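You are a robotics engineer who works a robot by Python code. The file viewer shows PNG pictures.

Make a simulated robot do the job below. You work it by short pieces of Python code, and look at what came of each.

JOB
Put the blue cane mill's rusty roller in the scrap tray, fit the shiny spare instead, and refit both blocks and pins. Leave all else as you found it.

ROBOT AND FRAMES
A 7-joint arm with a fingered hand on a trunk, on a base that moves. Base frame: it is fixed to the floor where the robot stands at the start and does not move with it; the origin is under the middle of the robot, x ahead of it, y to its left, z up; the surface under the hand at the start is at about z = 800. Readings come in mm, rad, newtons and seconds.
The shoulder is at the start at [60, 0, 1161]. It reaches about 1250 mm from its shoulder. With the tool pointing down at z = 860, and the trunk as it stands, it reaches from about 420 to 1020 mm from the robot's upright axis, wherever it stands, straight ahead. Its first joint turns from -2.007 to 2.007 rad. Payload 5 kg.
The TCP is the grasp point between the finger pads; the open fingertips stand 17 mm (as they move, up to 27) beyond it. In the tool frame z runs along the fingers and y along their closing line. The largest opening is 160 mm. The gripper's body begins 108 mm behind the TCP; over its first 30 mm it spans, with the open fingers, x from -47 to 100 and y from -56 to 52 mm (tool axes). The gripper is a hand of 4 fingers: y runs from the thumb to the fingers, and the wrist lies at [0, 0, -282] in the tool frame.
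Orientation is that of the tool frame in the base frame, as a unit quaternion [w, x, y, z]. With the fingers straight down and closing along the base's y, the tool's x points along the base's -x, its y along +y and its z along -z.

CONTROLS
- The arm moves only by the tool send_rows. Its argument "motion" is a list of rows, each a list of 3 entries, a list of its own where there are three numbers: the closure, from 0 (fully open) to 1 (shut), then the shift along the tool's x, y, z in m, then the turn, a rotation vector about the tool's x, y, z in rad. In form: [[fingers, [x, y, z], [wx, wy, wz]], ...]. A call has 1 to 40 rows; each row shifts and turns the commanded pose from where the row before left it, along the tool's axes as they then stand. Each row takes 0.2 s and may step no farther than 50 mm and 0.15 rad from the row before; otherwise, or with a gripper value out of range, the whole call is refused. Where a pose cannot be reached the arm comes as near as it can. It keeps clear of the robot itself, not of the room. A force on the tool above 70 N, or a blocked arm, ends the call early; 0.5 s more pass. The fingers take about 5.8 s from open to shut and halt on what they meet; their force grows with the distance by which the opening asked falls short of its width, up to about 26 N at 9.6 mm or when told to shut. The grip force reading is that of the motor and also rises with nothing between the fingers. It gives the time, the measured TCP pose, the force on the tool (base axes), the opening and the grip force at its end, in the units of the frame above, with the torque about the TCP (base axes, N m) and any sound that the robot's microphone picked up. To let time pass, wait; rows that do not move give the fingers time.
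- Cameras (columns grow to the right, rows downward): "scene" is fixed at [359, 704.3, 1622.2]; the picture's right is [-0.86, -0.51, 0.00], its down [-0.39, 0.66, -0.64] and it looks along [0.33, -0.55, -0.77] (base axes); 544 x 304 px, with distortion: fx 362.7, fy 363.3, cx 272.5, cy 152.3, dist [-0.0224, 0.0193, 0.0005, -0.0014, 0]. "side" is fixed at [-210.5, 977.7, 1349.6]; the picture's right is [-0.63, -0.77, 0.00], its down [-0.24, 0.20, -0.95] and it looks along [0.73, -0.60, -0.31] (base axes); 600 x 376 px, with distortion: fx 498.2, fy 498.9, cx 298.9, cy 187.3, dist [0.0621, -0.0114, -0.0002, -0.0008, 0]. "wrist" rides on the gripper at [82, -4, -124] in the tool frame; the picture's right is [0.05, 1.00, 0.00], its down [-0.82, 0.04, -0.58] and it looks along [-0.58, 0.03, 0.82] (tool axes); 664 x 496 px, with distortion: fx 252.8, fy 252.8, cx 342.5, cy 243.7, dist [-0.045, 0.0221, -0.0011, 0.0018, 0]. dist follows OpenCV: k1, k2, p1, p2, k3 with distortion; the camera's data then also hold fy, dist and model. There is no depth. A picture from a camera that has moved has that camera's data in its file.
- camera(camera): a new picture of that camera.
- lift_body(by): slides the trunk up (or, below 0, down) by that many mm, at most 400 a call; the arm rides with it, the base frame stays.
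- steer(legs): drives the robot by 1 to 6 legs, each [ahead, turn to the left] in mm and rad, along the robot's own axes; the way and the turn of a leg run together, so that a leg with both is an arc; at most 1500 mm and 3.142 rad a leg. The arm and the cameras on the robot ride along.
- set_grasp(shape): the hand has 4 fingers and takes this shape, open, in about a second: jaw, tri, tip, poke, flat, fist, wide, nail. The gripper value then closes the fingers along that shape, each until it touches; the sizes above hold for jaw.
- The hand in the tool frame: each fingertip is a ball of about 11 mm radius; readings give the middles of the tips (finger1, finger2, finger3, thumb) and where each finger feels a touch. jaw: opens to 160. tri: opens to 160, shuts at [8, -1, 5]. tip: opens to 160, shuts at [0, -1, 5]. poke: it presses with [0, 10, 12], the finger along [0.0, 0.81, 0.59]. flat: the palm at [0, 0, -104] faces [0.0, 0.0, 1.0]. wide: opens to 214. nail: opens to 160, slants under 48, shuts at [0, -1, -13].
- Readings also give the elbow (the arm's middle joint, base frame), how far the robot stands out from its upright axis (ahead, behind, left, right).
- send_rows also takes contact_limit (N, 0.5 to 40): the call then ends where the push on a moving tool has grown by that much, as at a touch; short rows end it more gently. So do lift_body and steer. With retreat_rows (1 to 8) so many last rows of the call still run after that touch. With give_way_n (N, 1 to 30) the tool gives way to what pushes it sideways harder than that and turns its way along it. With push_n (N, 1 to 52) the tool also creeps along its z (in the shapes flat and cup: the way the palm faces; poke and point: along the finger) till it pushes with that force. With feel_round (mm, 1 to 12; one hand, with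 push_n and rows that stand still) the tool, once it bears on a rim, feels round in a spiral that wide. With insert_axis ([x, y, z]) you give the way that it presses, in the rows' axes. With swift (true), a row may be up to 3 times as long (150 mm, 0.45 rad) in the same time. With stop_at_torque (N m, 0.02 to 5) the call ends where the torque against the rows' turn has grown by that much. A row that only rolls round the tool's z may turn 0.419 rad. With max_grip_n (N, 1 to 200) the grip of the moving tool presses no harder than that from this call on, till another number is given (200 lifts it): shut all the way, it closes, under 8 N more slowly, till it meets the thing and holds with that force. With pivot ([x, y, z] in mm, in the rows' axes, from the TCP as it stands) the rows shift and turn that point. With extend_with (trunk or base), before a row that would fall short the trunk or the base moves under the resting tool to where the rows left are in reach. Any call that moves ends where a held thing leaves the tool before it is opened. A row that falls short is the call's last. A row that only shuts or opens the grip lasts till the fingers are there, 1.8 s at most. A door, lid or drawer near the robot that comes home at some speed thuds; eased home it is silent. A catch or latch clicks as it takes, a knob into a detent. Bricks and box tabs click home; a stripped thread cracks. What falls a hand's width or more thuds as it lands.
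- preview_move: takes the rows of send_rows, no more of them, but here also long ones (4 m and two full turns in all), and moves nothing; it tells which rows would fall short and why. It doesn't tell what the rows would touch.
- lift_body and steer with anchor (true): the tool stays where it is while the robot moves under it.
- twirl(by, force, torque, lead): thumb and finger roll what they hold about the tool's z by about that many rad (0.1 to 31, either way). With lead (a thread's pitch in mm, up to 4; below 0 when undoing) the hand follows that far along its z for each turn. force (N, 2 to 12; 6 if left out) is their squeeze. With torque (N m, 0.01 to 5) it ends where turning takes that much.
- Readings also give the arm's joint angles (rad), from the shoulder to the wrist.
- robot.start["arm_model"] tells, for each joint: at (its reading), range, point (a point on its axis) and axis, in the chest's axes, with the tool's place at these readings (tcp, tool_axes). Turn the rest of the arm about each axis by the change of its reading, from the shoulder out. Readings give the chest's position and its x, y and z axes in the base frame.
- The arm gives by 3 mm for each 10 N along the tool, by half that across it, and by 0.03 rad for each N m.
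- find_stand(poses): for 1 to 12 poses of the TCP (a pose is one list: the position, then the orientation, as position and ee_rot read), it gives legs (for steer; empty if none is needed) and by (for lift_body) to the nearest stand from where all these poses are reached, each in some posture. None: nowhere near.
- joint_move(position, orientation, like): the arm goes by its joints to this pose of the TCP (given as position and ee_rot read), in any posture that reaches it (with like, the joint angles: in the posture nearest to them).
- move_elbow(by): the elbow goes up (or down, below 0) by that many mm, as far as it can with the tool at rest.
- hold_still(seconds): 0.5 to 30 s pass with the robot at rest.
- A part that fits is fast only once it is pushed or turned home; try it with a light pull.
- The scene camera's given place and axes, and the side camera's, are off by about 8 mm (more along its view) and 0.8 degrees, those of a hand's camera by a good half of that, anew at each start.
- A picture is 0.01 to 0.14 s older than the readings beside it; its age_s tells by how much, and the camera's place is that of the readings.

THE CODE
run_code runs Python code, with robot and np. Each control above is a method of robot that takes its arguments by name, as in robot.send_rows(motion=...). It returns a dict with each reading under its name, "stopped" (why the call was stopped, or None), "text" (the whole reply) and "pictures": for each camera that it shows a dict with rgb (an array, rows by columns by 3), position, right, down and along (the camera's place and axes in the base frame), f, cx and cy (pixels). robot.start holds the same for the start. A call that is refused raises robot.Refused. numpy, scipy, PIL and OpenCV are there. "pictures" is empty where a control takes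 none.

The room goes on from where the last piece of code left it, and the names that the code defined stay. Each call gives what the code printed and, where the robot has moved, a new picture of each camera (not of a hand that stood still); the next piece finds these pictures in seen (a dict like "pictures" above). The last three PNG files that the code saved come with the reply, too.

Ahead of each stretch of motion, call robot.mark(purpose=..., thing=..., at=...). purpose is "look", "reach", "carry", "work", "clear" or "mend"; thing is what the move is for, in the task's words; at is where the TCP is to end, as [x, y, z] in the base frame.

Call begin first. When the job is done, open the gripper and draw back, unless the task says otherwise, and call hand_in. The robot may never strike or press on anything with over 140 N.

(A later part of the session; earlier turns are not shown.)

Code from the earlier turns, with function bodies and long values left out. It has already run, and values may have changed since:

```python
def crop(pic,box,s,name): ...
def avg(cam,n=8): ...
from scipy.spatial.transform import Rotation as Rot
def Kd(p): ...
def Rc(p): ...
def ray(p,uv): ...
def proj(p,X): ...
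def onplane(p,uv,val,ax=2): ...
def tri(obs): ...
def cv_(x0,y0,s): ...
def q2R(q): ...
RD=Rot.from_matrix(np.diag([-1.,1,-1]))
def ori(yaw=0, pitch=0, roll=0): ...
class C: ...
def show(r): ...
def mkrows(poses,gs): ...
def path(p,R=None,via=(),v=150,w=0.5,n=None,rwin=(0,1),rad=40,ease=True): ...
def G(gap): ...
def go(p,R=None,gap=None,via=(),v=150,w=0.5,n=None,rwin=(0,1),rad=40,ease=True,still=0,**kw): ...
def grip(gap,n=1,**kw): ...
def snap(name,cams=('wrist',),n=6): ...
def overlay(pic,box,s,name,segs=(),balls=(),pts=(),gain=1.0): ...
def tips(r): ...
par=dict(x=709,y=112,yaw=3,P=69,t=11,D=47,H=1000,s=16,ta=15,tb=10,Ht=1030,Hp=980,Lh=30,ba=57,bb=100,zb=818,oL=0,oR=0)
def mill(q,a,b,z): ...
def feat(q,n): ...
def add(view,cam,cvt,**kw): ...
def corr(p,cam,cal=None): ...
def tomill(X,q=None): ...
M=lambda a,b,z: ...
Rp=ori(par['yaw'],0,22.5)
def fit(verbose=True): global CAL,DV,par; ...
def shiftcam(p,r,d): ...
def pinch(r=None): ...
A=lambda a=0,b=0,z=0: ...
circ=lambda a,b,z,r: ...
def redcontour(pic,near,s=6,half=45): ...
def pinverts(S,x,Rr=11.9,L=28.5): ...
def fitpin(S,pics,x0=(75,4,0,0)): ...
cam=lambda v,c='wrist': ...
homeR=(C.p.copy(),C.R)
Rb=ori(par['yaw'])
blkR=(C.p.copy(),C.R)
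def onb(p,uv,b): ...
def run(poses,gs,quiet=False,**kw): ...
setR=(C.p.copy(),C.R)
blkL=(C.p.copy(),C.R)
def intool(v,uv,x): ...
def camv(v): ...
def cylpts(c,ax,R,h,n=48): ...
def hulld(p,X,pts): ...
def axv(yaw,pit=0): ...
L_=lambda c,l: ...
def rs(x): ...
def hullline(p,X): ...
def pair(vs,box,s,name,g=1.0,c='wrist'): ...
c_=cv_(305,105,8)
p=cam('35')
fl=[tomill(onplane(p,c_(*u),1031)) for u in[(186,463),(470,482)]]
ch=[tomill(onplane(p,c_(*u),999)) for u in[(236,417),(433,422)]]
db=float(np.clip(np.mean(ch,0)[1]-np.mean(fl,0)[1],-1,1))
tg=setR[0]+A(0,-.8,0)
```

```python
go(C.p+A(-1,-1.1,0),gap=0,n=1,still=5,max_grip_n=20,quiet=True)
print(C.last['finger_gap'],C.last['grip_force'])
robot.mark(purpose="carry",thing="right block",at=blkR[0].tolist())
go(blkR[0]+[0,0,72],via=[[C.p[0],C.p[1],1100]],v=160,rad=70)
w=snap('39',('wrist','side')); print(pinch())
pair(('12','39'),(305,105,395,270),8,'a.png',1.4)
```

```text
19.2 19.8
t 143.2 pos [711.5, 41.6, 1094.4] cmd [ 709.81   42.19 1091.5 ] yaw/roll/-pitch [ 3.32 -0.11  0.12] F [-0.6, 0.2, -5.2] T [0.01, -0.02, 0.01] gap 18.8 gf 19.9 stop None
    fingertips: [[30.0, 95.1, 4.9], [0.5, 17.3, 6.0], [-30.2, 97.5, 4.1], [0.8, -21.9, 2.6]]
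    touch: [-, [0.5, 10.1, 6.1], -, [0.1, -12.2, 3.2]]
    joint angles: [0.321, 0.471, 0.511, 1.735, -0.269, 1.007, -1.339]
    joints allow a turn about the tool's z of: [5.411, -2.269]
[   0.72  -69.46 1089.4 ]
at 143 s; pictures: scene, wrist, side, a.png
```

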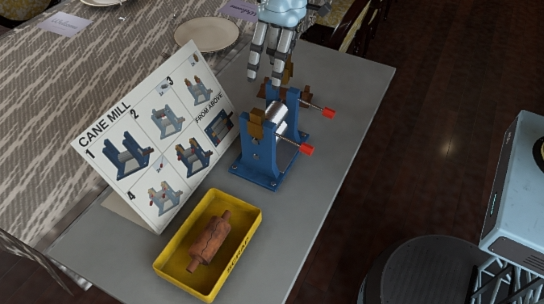

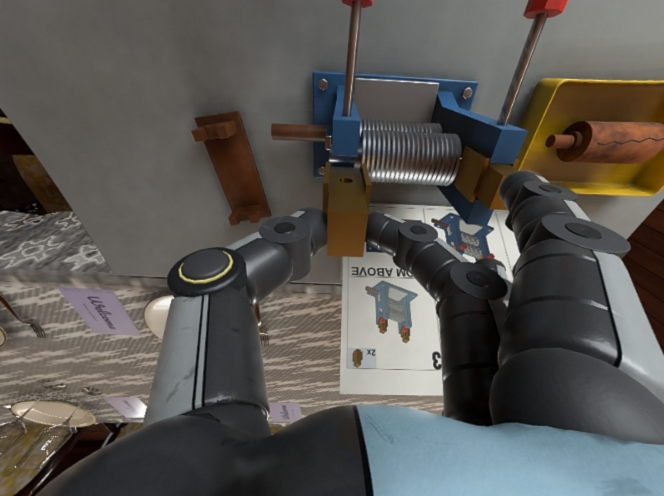

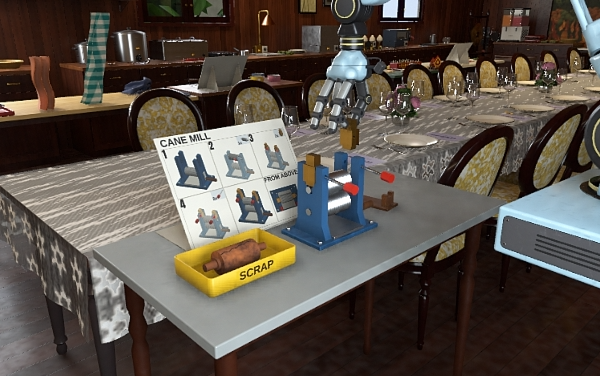

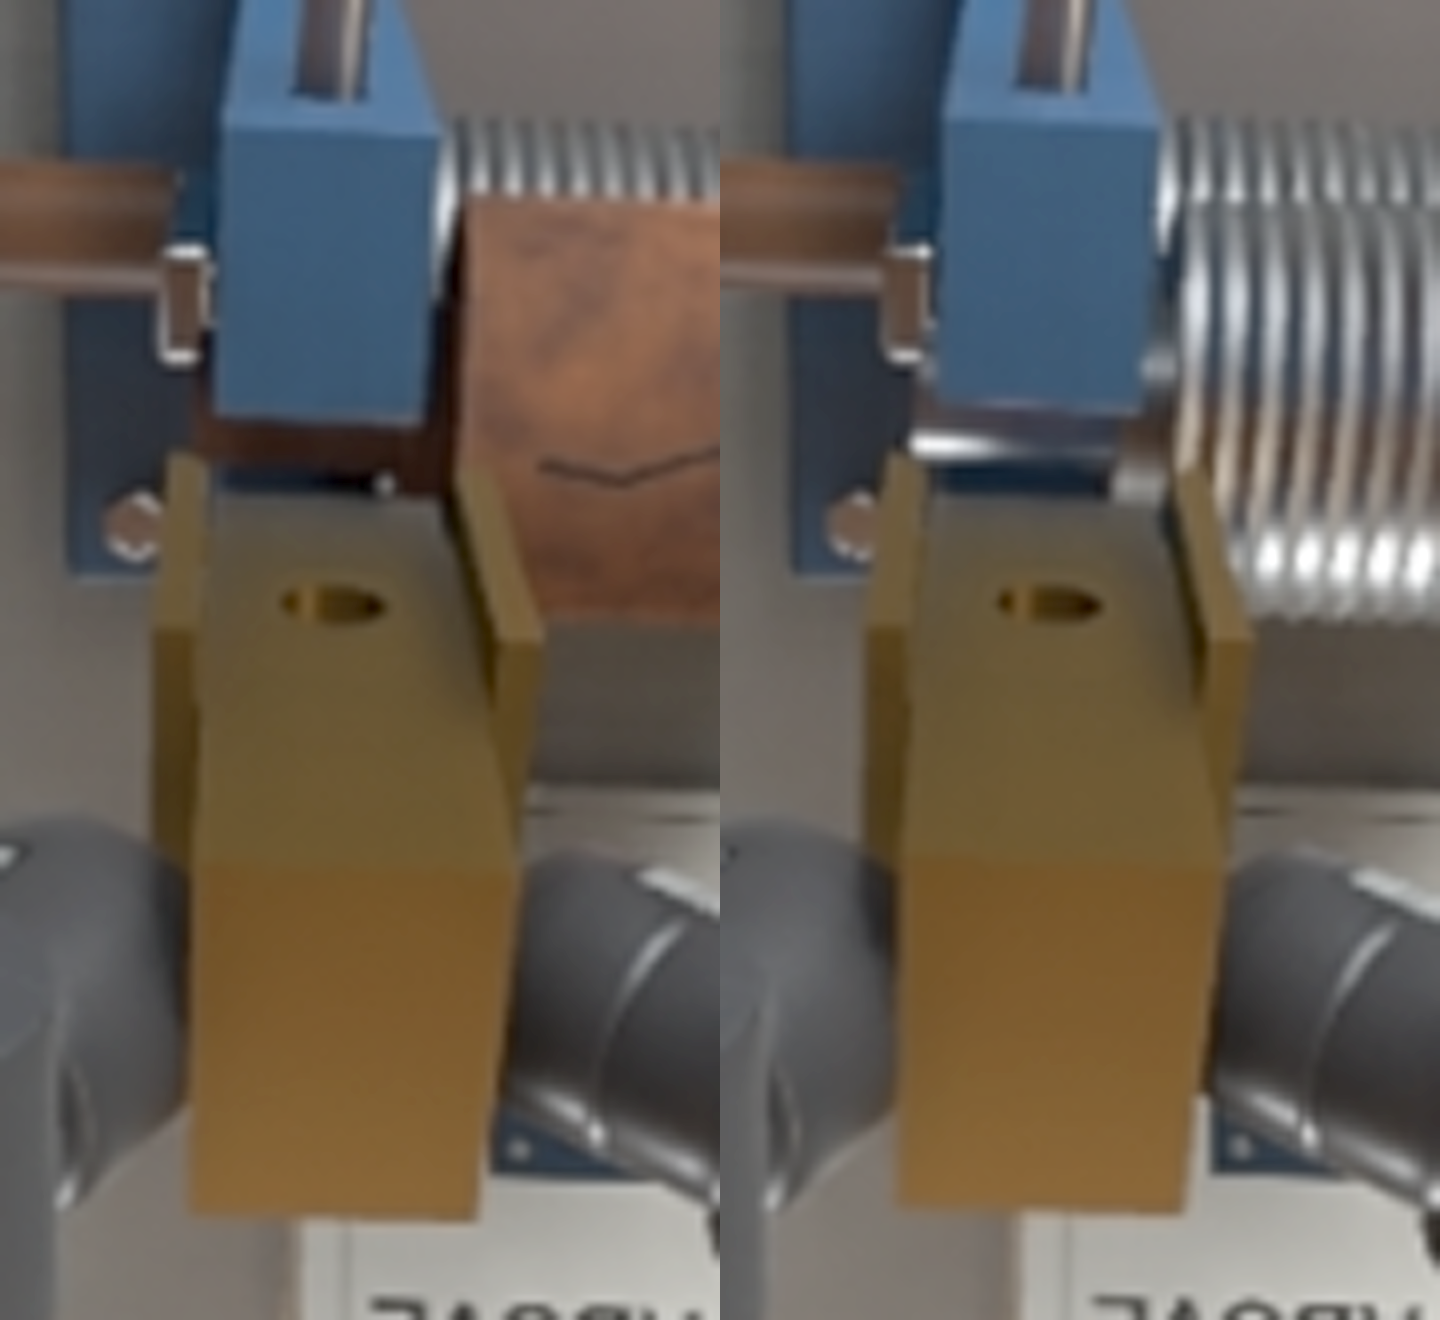

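```python
p=cam('39')
fl=[tomill(onplane(p,c_(*u),1031)) for u in[(186,457),(472,470)]];ch=[tomill(onplane(p,c_(*u),999)) for u in[(218,403),(421,412)]]
print(fl,ch,np.mean(fl,0),np.mean(ch,0))
db=float(np.clip(np.mean(ch,0)[1]-np.mean(fl,0)[1],-1,1));print(db)
tg=blkR[0]+A(-.3,db,0)
go(tg+[0,0,-4],via=[tg+[0,0,60]],rad=4,v=20,ease=False,contact_limit=6)
w=snap('40',('wrist','side','scene')); print(pinch())
pair(('11','40'),(305,115,395,280),8,'a.png',1.4)
```

```text
[array([ -21.24,  -81.66, 1031.  ]), array([ -21.27,  -54.99, 1031.  ])] [array([-17.4 , -79.76, 999.  ]), array([-17.46, -57.95, 999.  ])] [ -21.26  -68.33 1031.  ] [-17.43 -68.85 999.  ]
-0.527331884505017
t 147.9 pos [710.4, 43.9, 1022.0] cmd [ 709.54   41.64 1022.  ] yaw/roll/-pitch [ 3.32 -0.11  0.12] F [0.7, 0.8, -4.2] T [0.03, -0.02, -0.04] gap 17.7 gf 20.2 stop stopped in row 20: the force on the tool changed by as much as was asked; the commanded pose now lies on the row's line, as far along as the tool got
    fingertips: [[30.0, 95.1, 4.9], [0.6, 19.0, 6.5], [-30.3, 95.4, 4.8], [0.2, -20.4, 2.4]]
    touch: [-, [0.0, 10.3, 6.1], -, [-0.5, -11.4, 3.3]]
    joint angles: [0.297, 0.546, 0.476, 1.792, -0.316, 0.88, -1.304]
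    joints allow a turn about the tool's z of: [5.411, -2.269]
    stopped in row 20: the force on the tool changed by as much as was asked; the commanded pose now lies on the row's line, as far along as the tool got
[  -0.24  -67.1  1017.  ]
at 148 s; pictures: scene, wrist, side, a.png
```

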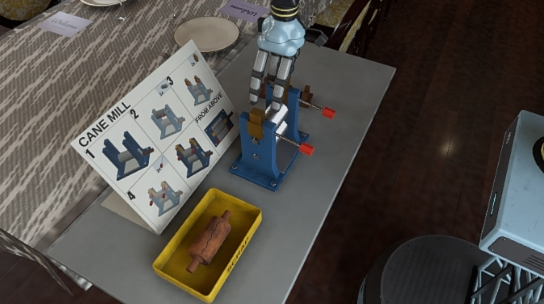

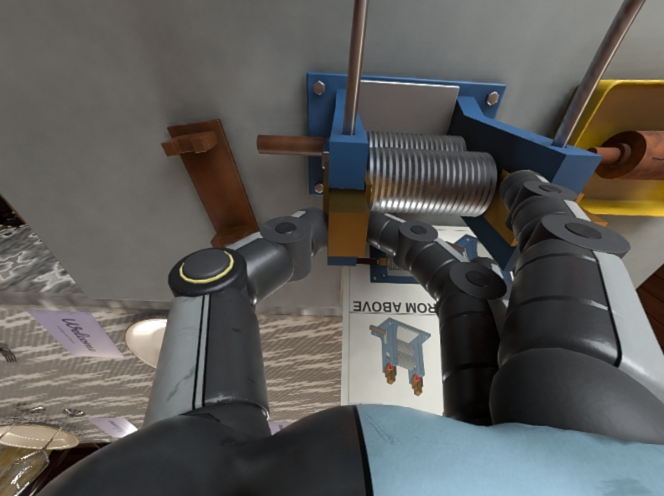

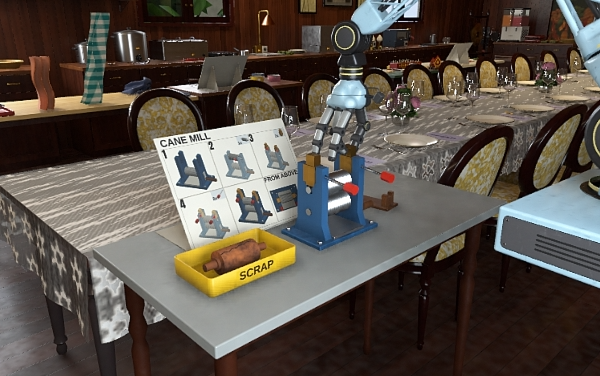

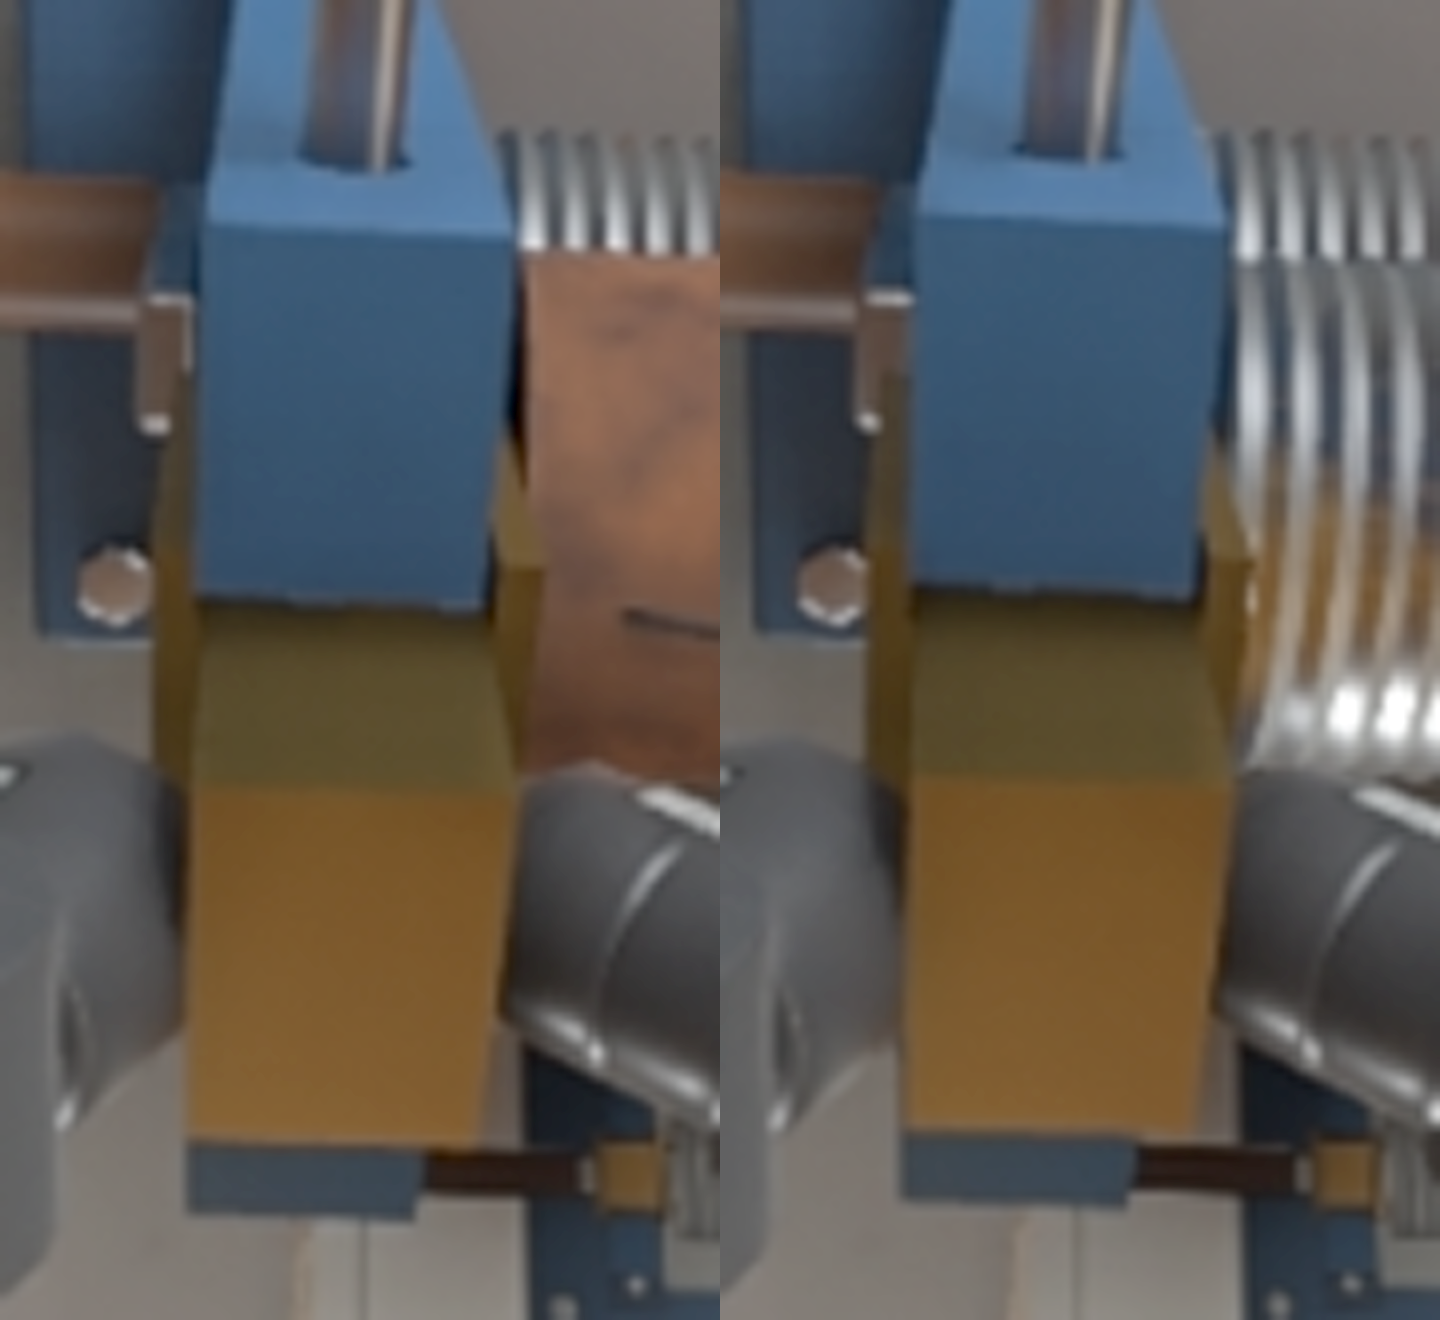

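```python
xR=fitpin(-1,[cam('29'),cam('33'),cam('38','side'),cam('38','scene')],(74,5.5,-2,-14))
robot.mark(purpose="clear",thing="right block",at=(C.p+[0,0,35]).tolist())
go(C.p+[0,0,-1],gap=44,n=1,still=4,quiet=True)
snap('41')
rollR=(22.5+xR[3]+5)%45-5
Rq=ori(par['yaw'],0,rollR); hd=pinverts(-1,xR).mean(0)
tg=hd-Rq.apply([0,0,4.6])
robot.mark(purpose="reach",thing="right pin",at=tg.tolist())
go(tg-Rq.apply([0,0,32]),Rq,via=[C.p+A(-5,0,34),tg-Rq.apply([0,0,75])],v=130,rad=35,rwin=(.2,.9))
w=snap('42',('wrist','side','scene'))
xR=fitpin(-1,[cam('42')],xR[:4]); 
overlay(cam('42'),(290,130,410,330),6,'a.png',segs=[pinverts(-1,xR)[np.r_[8:16,8]]])
pair(('10','41'),(305,115,395,280),8,'b.png',1.4)
```

```text
pin -1 out,pitch,yaw,roll,bias [79.29  6.54 -2.52 25.1   2.25] rms 3.73 head [-137.64  -64.93  966.22]
t 151.8 pos [573.5, 36.0, 1002.5] cmd [ 573.28   35.   1002.78] yaw/roll/-pitch [3.32 2.64 0.15] F [-0.2, 0.7, 0.2] T [-0.03, -0.02, 0.03] gap 44.5 gf 0.0 stop None
    fingertips: [[30.4, 125.0, -15.4], [-0.2, 31.9, 6.0], [-29.8, 123.3, -13.6], [0.3, -34.6, 3.5]]
    joint angles: [0.408, 0.358, 0.524, 2.161, -0.211, 0.679, -1.375]
    joints allow a turn about the tool's z of: [5.585, -2.443]
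pin -1 out,pitch,yaw,roll,bias [74.41  5.61 -2.79 26.89  0.5 ] rms 0.26 head [-132.92  -64.72  968.19]
at 152 s; pictures: scene, wrist, side, a.png, b.png
```

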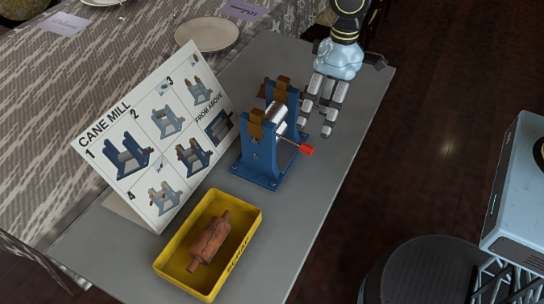

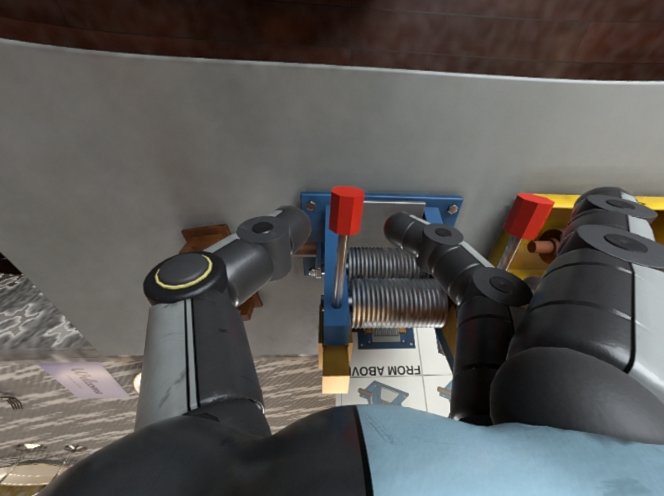

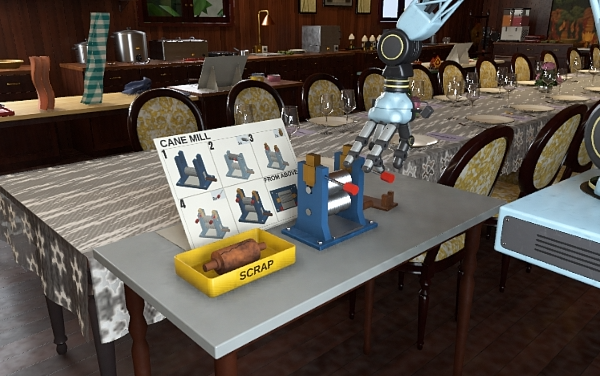

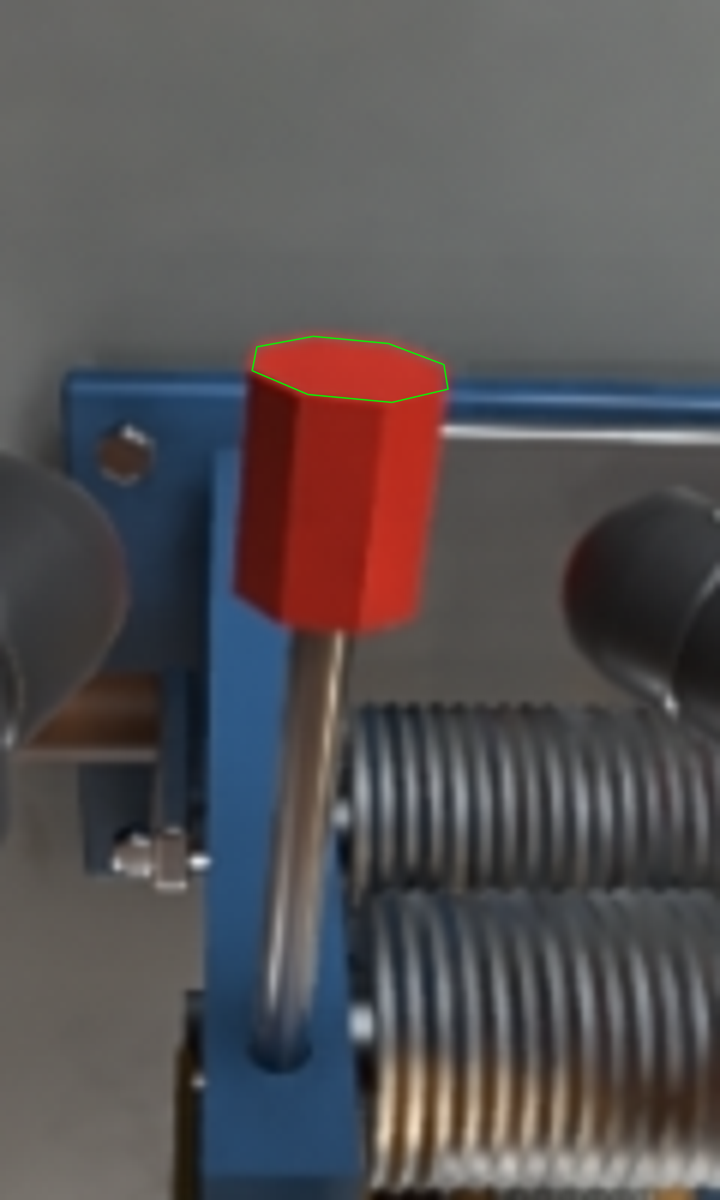

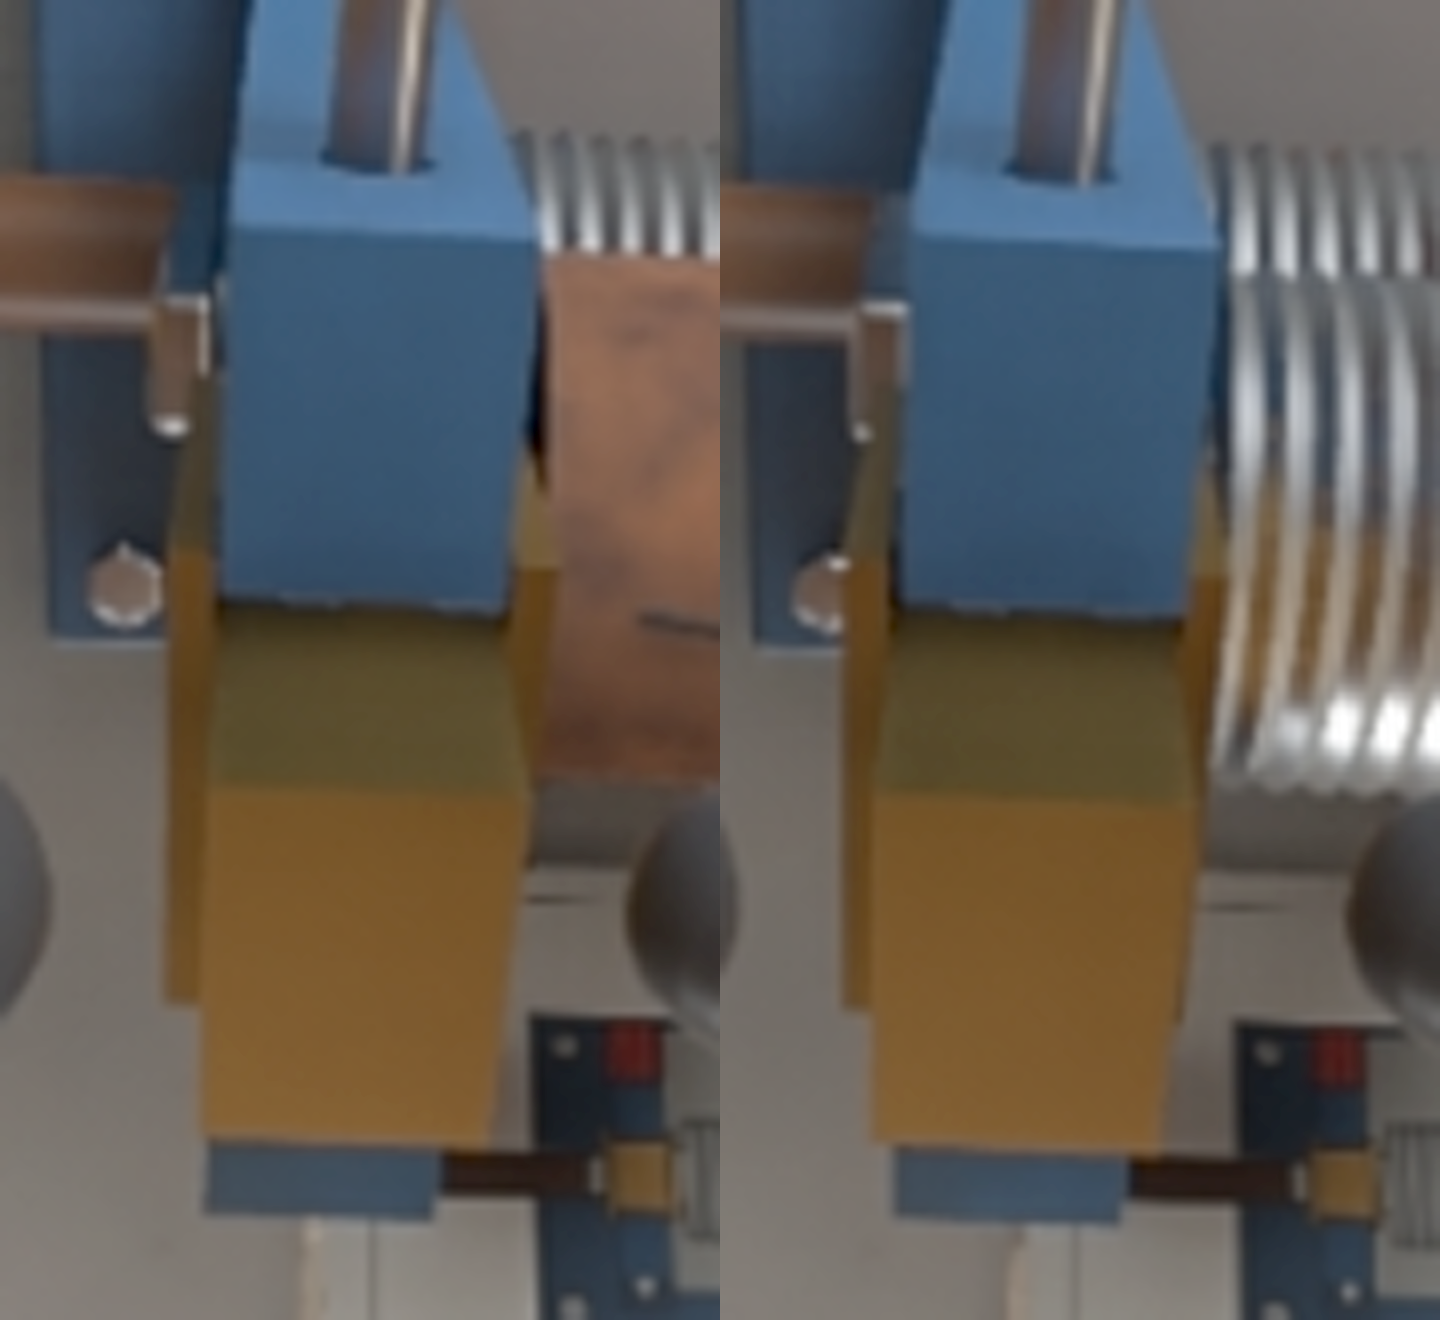

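```python
def pinR(x,roll): return Rot.from_euler('ZYX',[par['yaw']+x[2],-x[1],roll],degrees=True)*RD
Rq=pinR(xR,6); PG=np.array([0,-.3,4.6])
bias=np.array(C.last['position'])-C.p; print(bias)
tg=pinverts(-1,xR).mean(0)+A(-1,0,0)-Rq.apply(PG)-0.6*bias
go(tg,Rq,v=50)
snap('43')
grip(0,max_grip_n=22)
w=snap('44'); pair(('43','44'),(290,170,410,370),5,'a.png',1.2); print(pinch())
```

```text
[ 0.22  1.   -0.28]
t 153.5 pos [575.4, 35.1, 971.4] cmd [576.29  36.3  972.94] yaw/roll/-pitch [ 1.31  5.67 -5.57] F [-0.8, -0.1, -0.7] T [0.0, 0.03, 0.02] gap 44.5 gf 0.0 stop None
    fingertips: [[30.4, 125.0, -15.4], [-0.2, 31.9, 6.0], [-29.8, 123.3, -13.6], [0.3, -34.6, 3.5]]
    joint angles: [0.438, 0.38, 0.52, 2.239, -0.195, 0.478, -1.375]
    joints allow a turn about the tool's z of: [5.585, -2.443]
t 155.4 pos [575.2, 35.1, 971.4] cmd [576.29  36.3  972.94] yaw/roll/-pitch [ 1.18  5.57 -5.45] F [-0.9, -0.2, 0.0] T [-0.02, 0.02, 0.01] gap 17.4 gf 22.4 stop None
    mean force: [0.06, 0.08, 0.06]
    fingertips: [[30.0, 113.7, -6.7], [0.0, 18.6, 5.9], [-29.9, 110.6, -3.5], [-0.2, -21.6, 4.0]]
    touch: [-, [0.5, 11.4, 6.1], -, [0.0, -12.1, 3.6]]
    joint angles: [0.436, 0.38, 0.52, 2.239, -0.195, 0.478, -1.375]
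    joints allow a turn about the tool's z of: [5.585, -2.443]
[-135.26  -67.34  966.33]
at 155 s; pictures: scene, wrist, side, a.png
```

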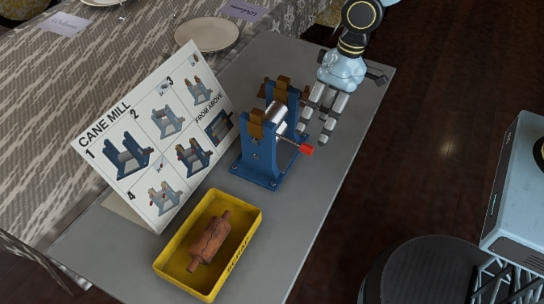

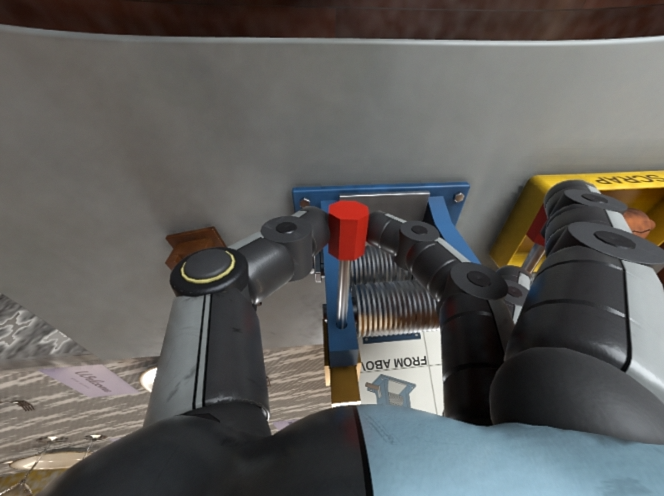

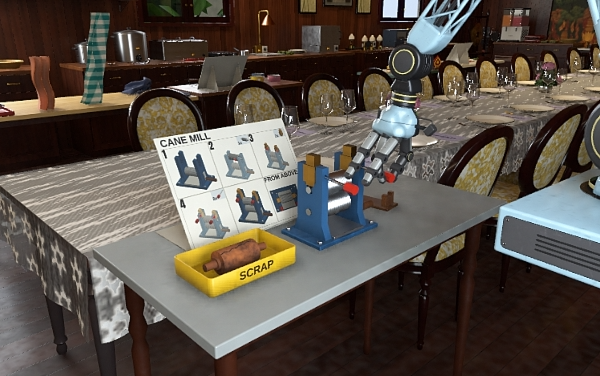

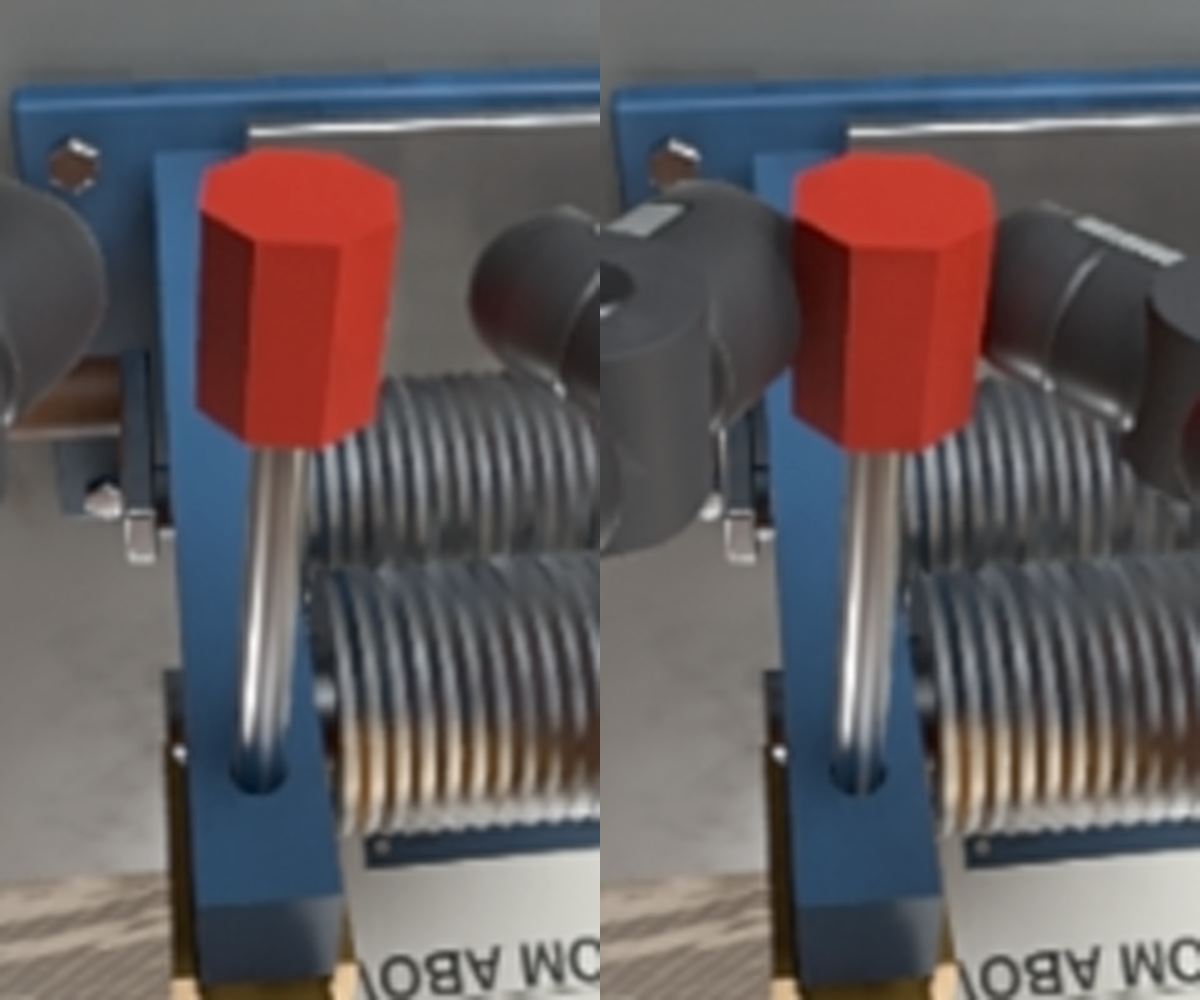

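```python
hR=homeR[0]+Rp.apply(PG)
robot.mark(purpose="work",thing="right pin",at=homeR[0].tolist())
R1=ori(par['yaw'],0,14)
go(hR+A(-73,0,0)-R1.apply(PG),R1,n=4,quiet=True)
snap('45')
go(hR+A(4,0,0)-Rp.apply(PG),Rp,v=20,ease=False,rwin=(0,.7),contact_limit=12)
w=snap('46',('wrist','side','scene')); pair(('45','46','3'),(290,170,410,390),4,'a.png',1.2); print(pinch())
```

```text
t 161.4 pos [650.9, 36.6, 980.1] cmd [650.92  36.18 981.59] yaw/roll/-pitch [ 3.31 22.74  0.39] F [-4.2, -1.3, -1.1] T [-0.07, 0.0, 0.0] gap 17.3 gf 21.8 stop stopped in row 20: the force on the tool changed by as much as was asked; the commanded pose now lies on the row's line, as far along as the tool got
    fingertips: [[30.4, 96.4, 3.4], [0.0, 18.6, 5.9], [-30.2, 100.4, 2.9], [-0.2, -21.6, 4.0]]
    touch: [-, [-0.8, 11.2, 5.8], -, [-0.3, -12.6, 3.9]]
    joint angles: [0.667, 0.625, 0.703, 1.955, 0.005, 0.737, -1.688]
    joints allow a turn about the tool's z of: [5.411, -2.269]
    stopped in row 20: the force on the tool changed by as much as was asked; the commanded pose now lies on the row's line, as far along as the tool got
[-60.09 -68.8  975.02]
at 161 s; pictures: scene, wrist, side, a.png
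```

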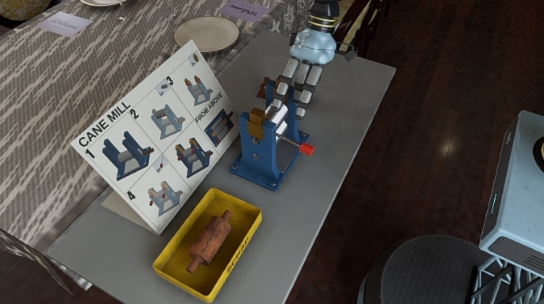

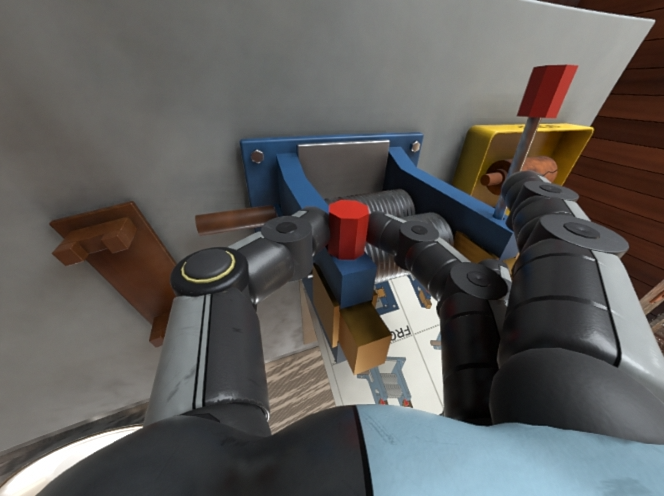

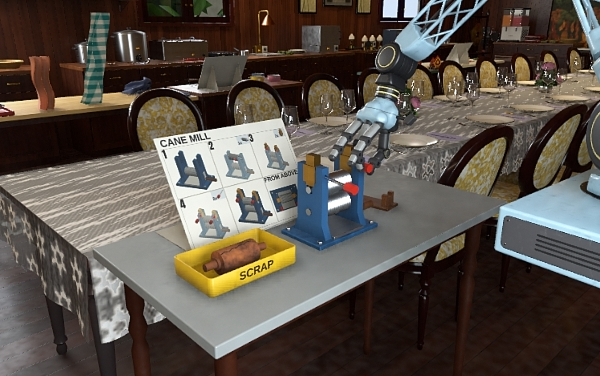

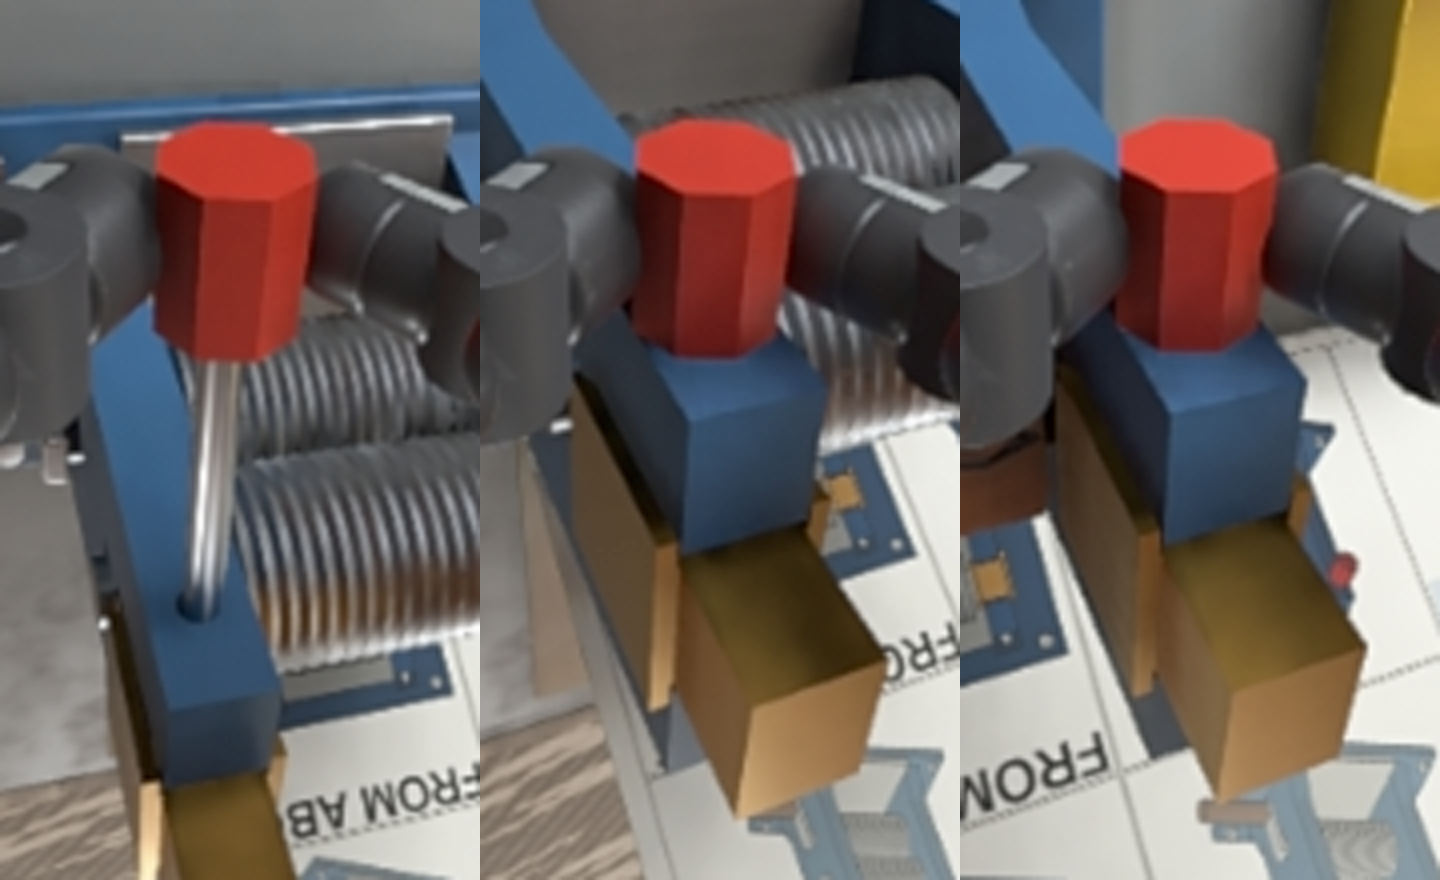

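```python
robot.mark(purpose="clear",thing="right pin",at=(C.p+Rp.apply([8,0,-45])).tolist())
grip(44,quiet=True)
snap('47')
fitpin(-1,[cam('7')],(0,0,0,0));fitpin(-1,[cam('47')],(0,0,0,0))
xL=fitpin(1,[cam('42'),cam('46','side'),cam('46','scene')],(74,5.5,-2.5,-18))
xL=fitpin(1,[cam('42')],(74,5.5,-2.5,-18))
Rq=pinR([74,5.6,-2.5],6); tg=M(-133.5,72.5,968.5)-Rq.apply(PG)
robot.mark(purpose="reach",thing="left pin",at=tg.tolist())
go(tg-Rq.apply([0,0,32]),Rq,via=[C.p+Rp.apply([12,0,-50]),tg-Rq.apply([0,0,65])],v=130,rad=28,rwin=(.3,.95))
w=snap('48',('wrist','side','scene'))
xL=fitpin(1,[cam('48')],(74,5.5,-2.5,-18))
overlay(cam('48'),(290,130,410,330),6,'a.png',segs=[pinverts(1,xL)[np.r_[8:16,8]]])
pair(('7','47'),(300,180,410,390),6,'b.png',1.3)
```

```text
pin -1 out,pitch,yaw,roll,bias [ 0.18  1.11 -1.38 -2.81  0.53] rms 0.29 head [-59.22 -68.68 976.59]
pin -1 out,pitch,yaw,roll,bias [ 0.31  2.9  -3.56 -0.89  0.65] rms 0.47 head [-59.3  -68.12 976.13]
pin 1 out,pitch,yaw,roll,bias [73.2   5.09 -2.82 -5.75  0.51] rms 0.46 head [-131.8    73.31  969.11]
pin 1 out,pitch,yaw,roll,bias [72.79  5.78 -3.49 -6.02  0.31] rms 0.49 head [-131.23   74.3   968.09]
t 166.3 pos [566.0, 172.0, 1001.9] cmd [ 565.61  170.51 1004.76] yaw/roll/-pitch [ 1.56  6.01 -5.59] F [0.6, 0.0, 0.3] T [-0.02, -0.02, 0.04] gap 44.9 gf 0.0 stop None
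    fingertips: [[30.3, 124.0, -14.2], [-0.2, 32.9, 5.2], [-31.0, 124.7, -14.5], [0.2, -35.4, 4.4]]
    joint angles: [0.218, 0.349, 0.581, 2.197, -0.234, 0.534, -1.075]
    joints allow a turn about the tool's z of: [5.411, -2.793]
pin 1 out,pitch,yaw,roll,bias [74.8   5.08 -2.09 26.43  0.56] rms 0.28 head [-133.43   72.26  968.97]
at 166 s; pictures: scene, wrist, side, a.png, b.png
```

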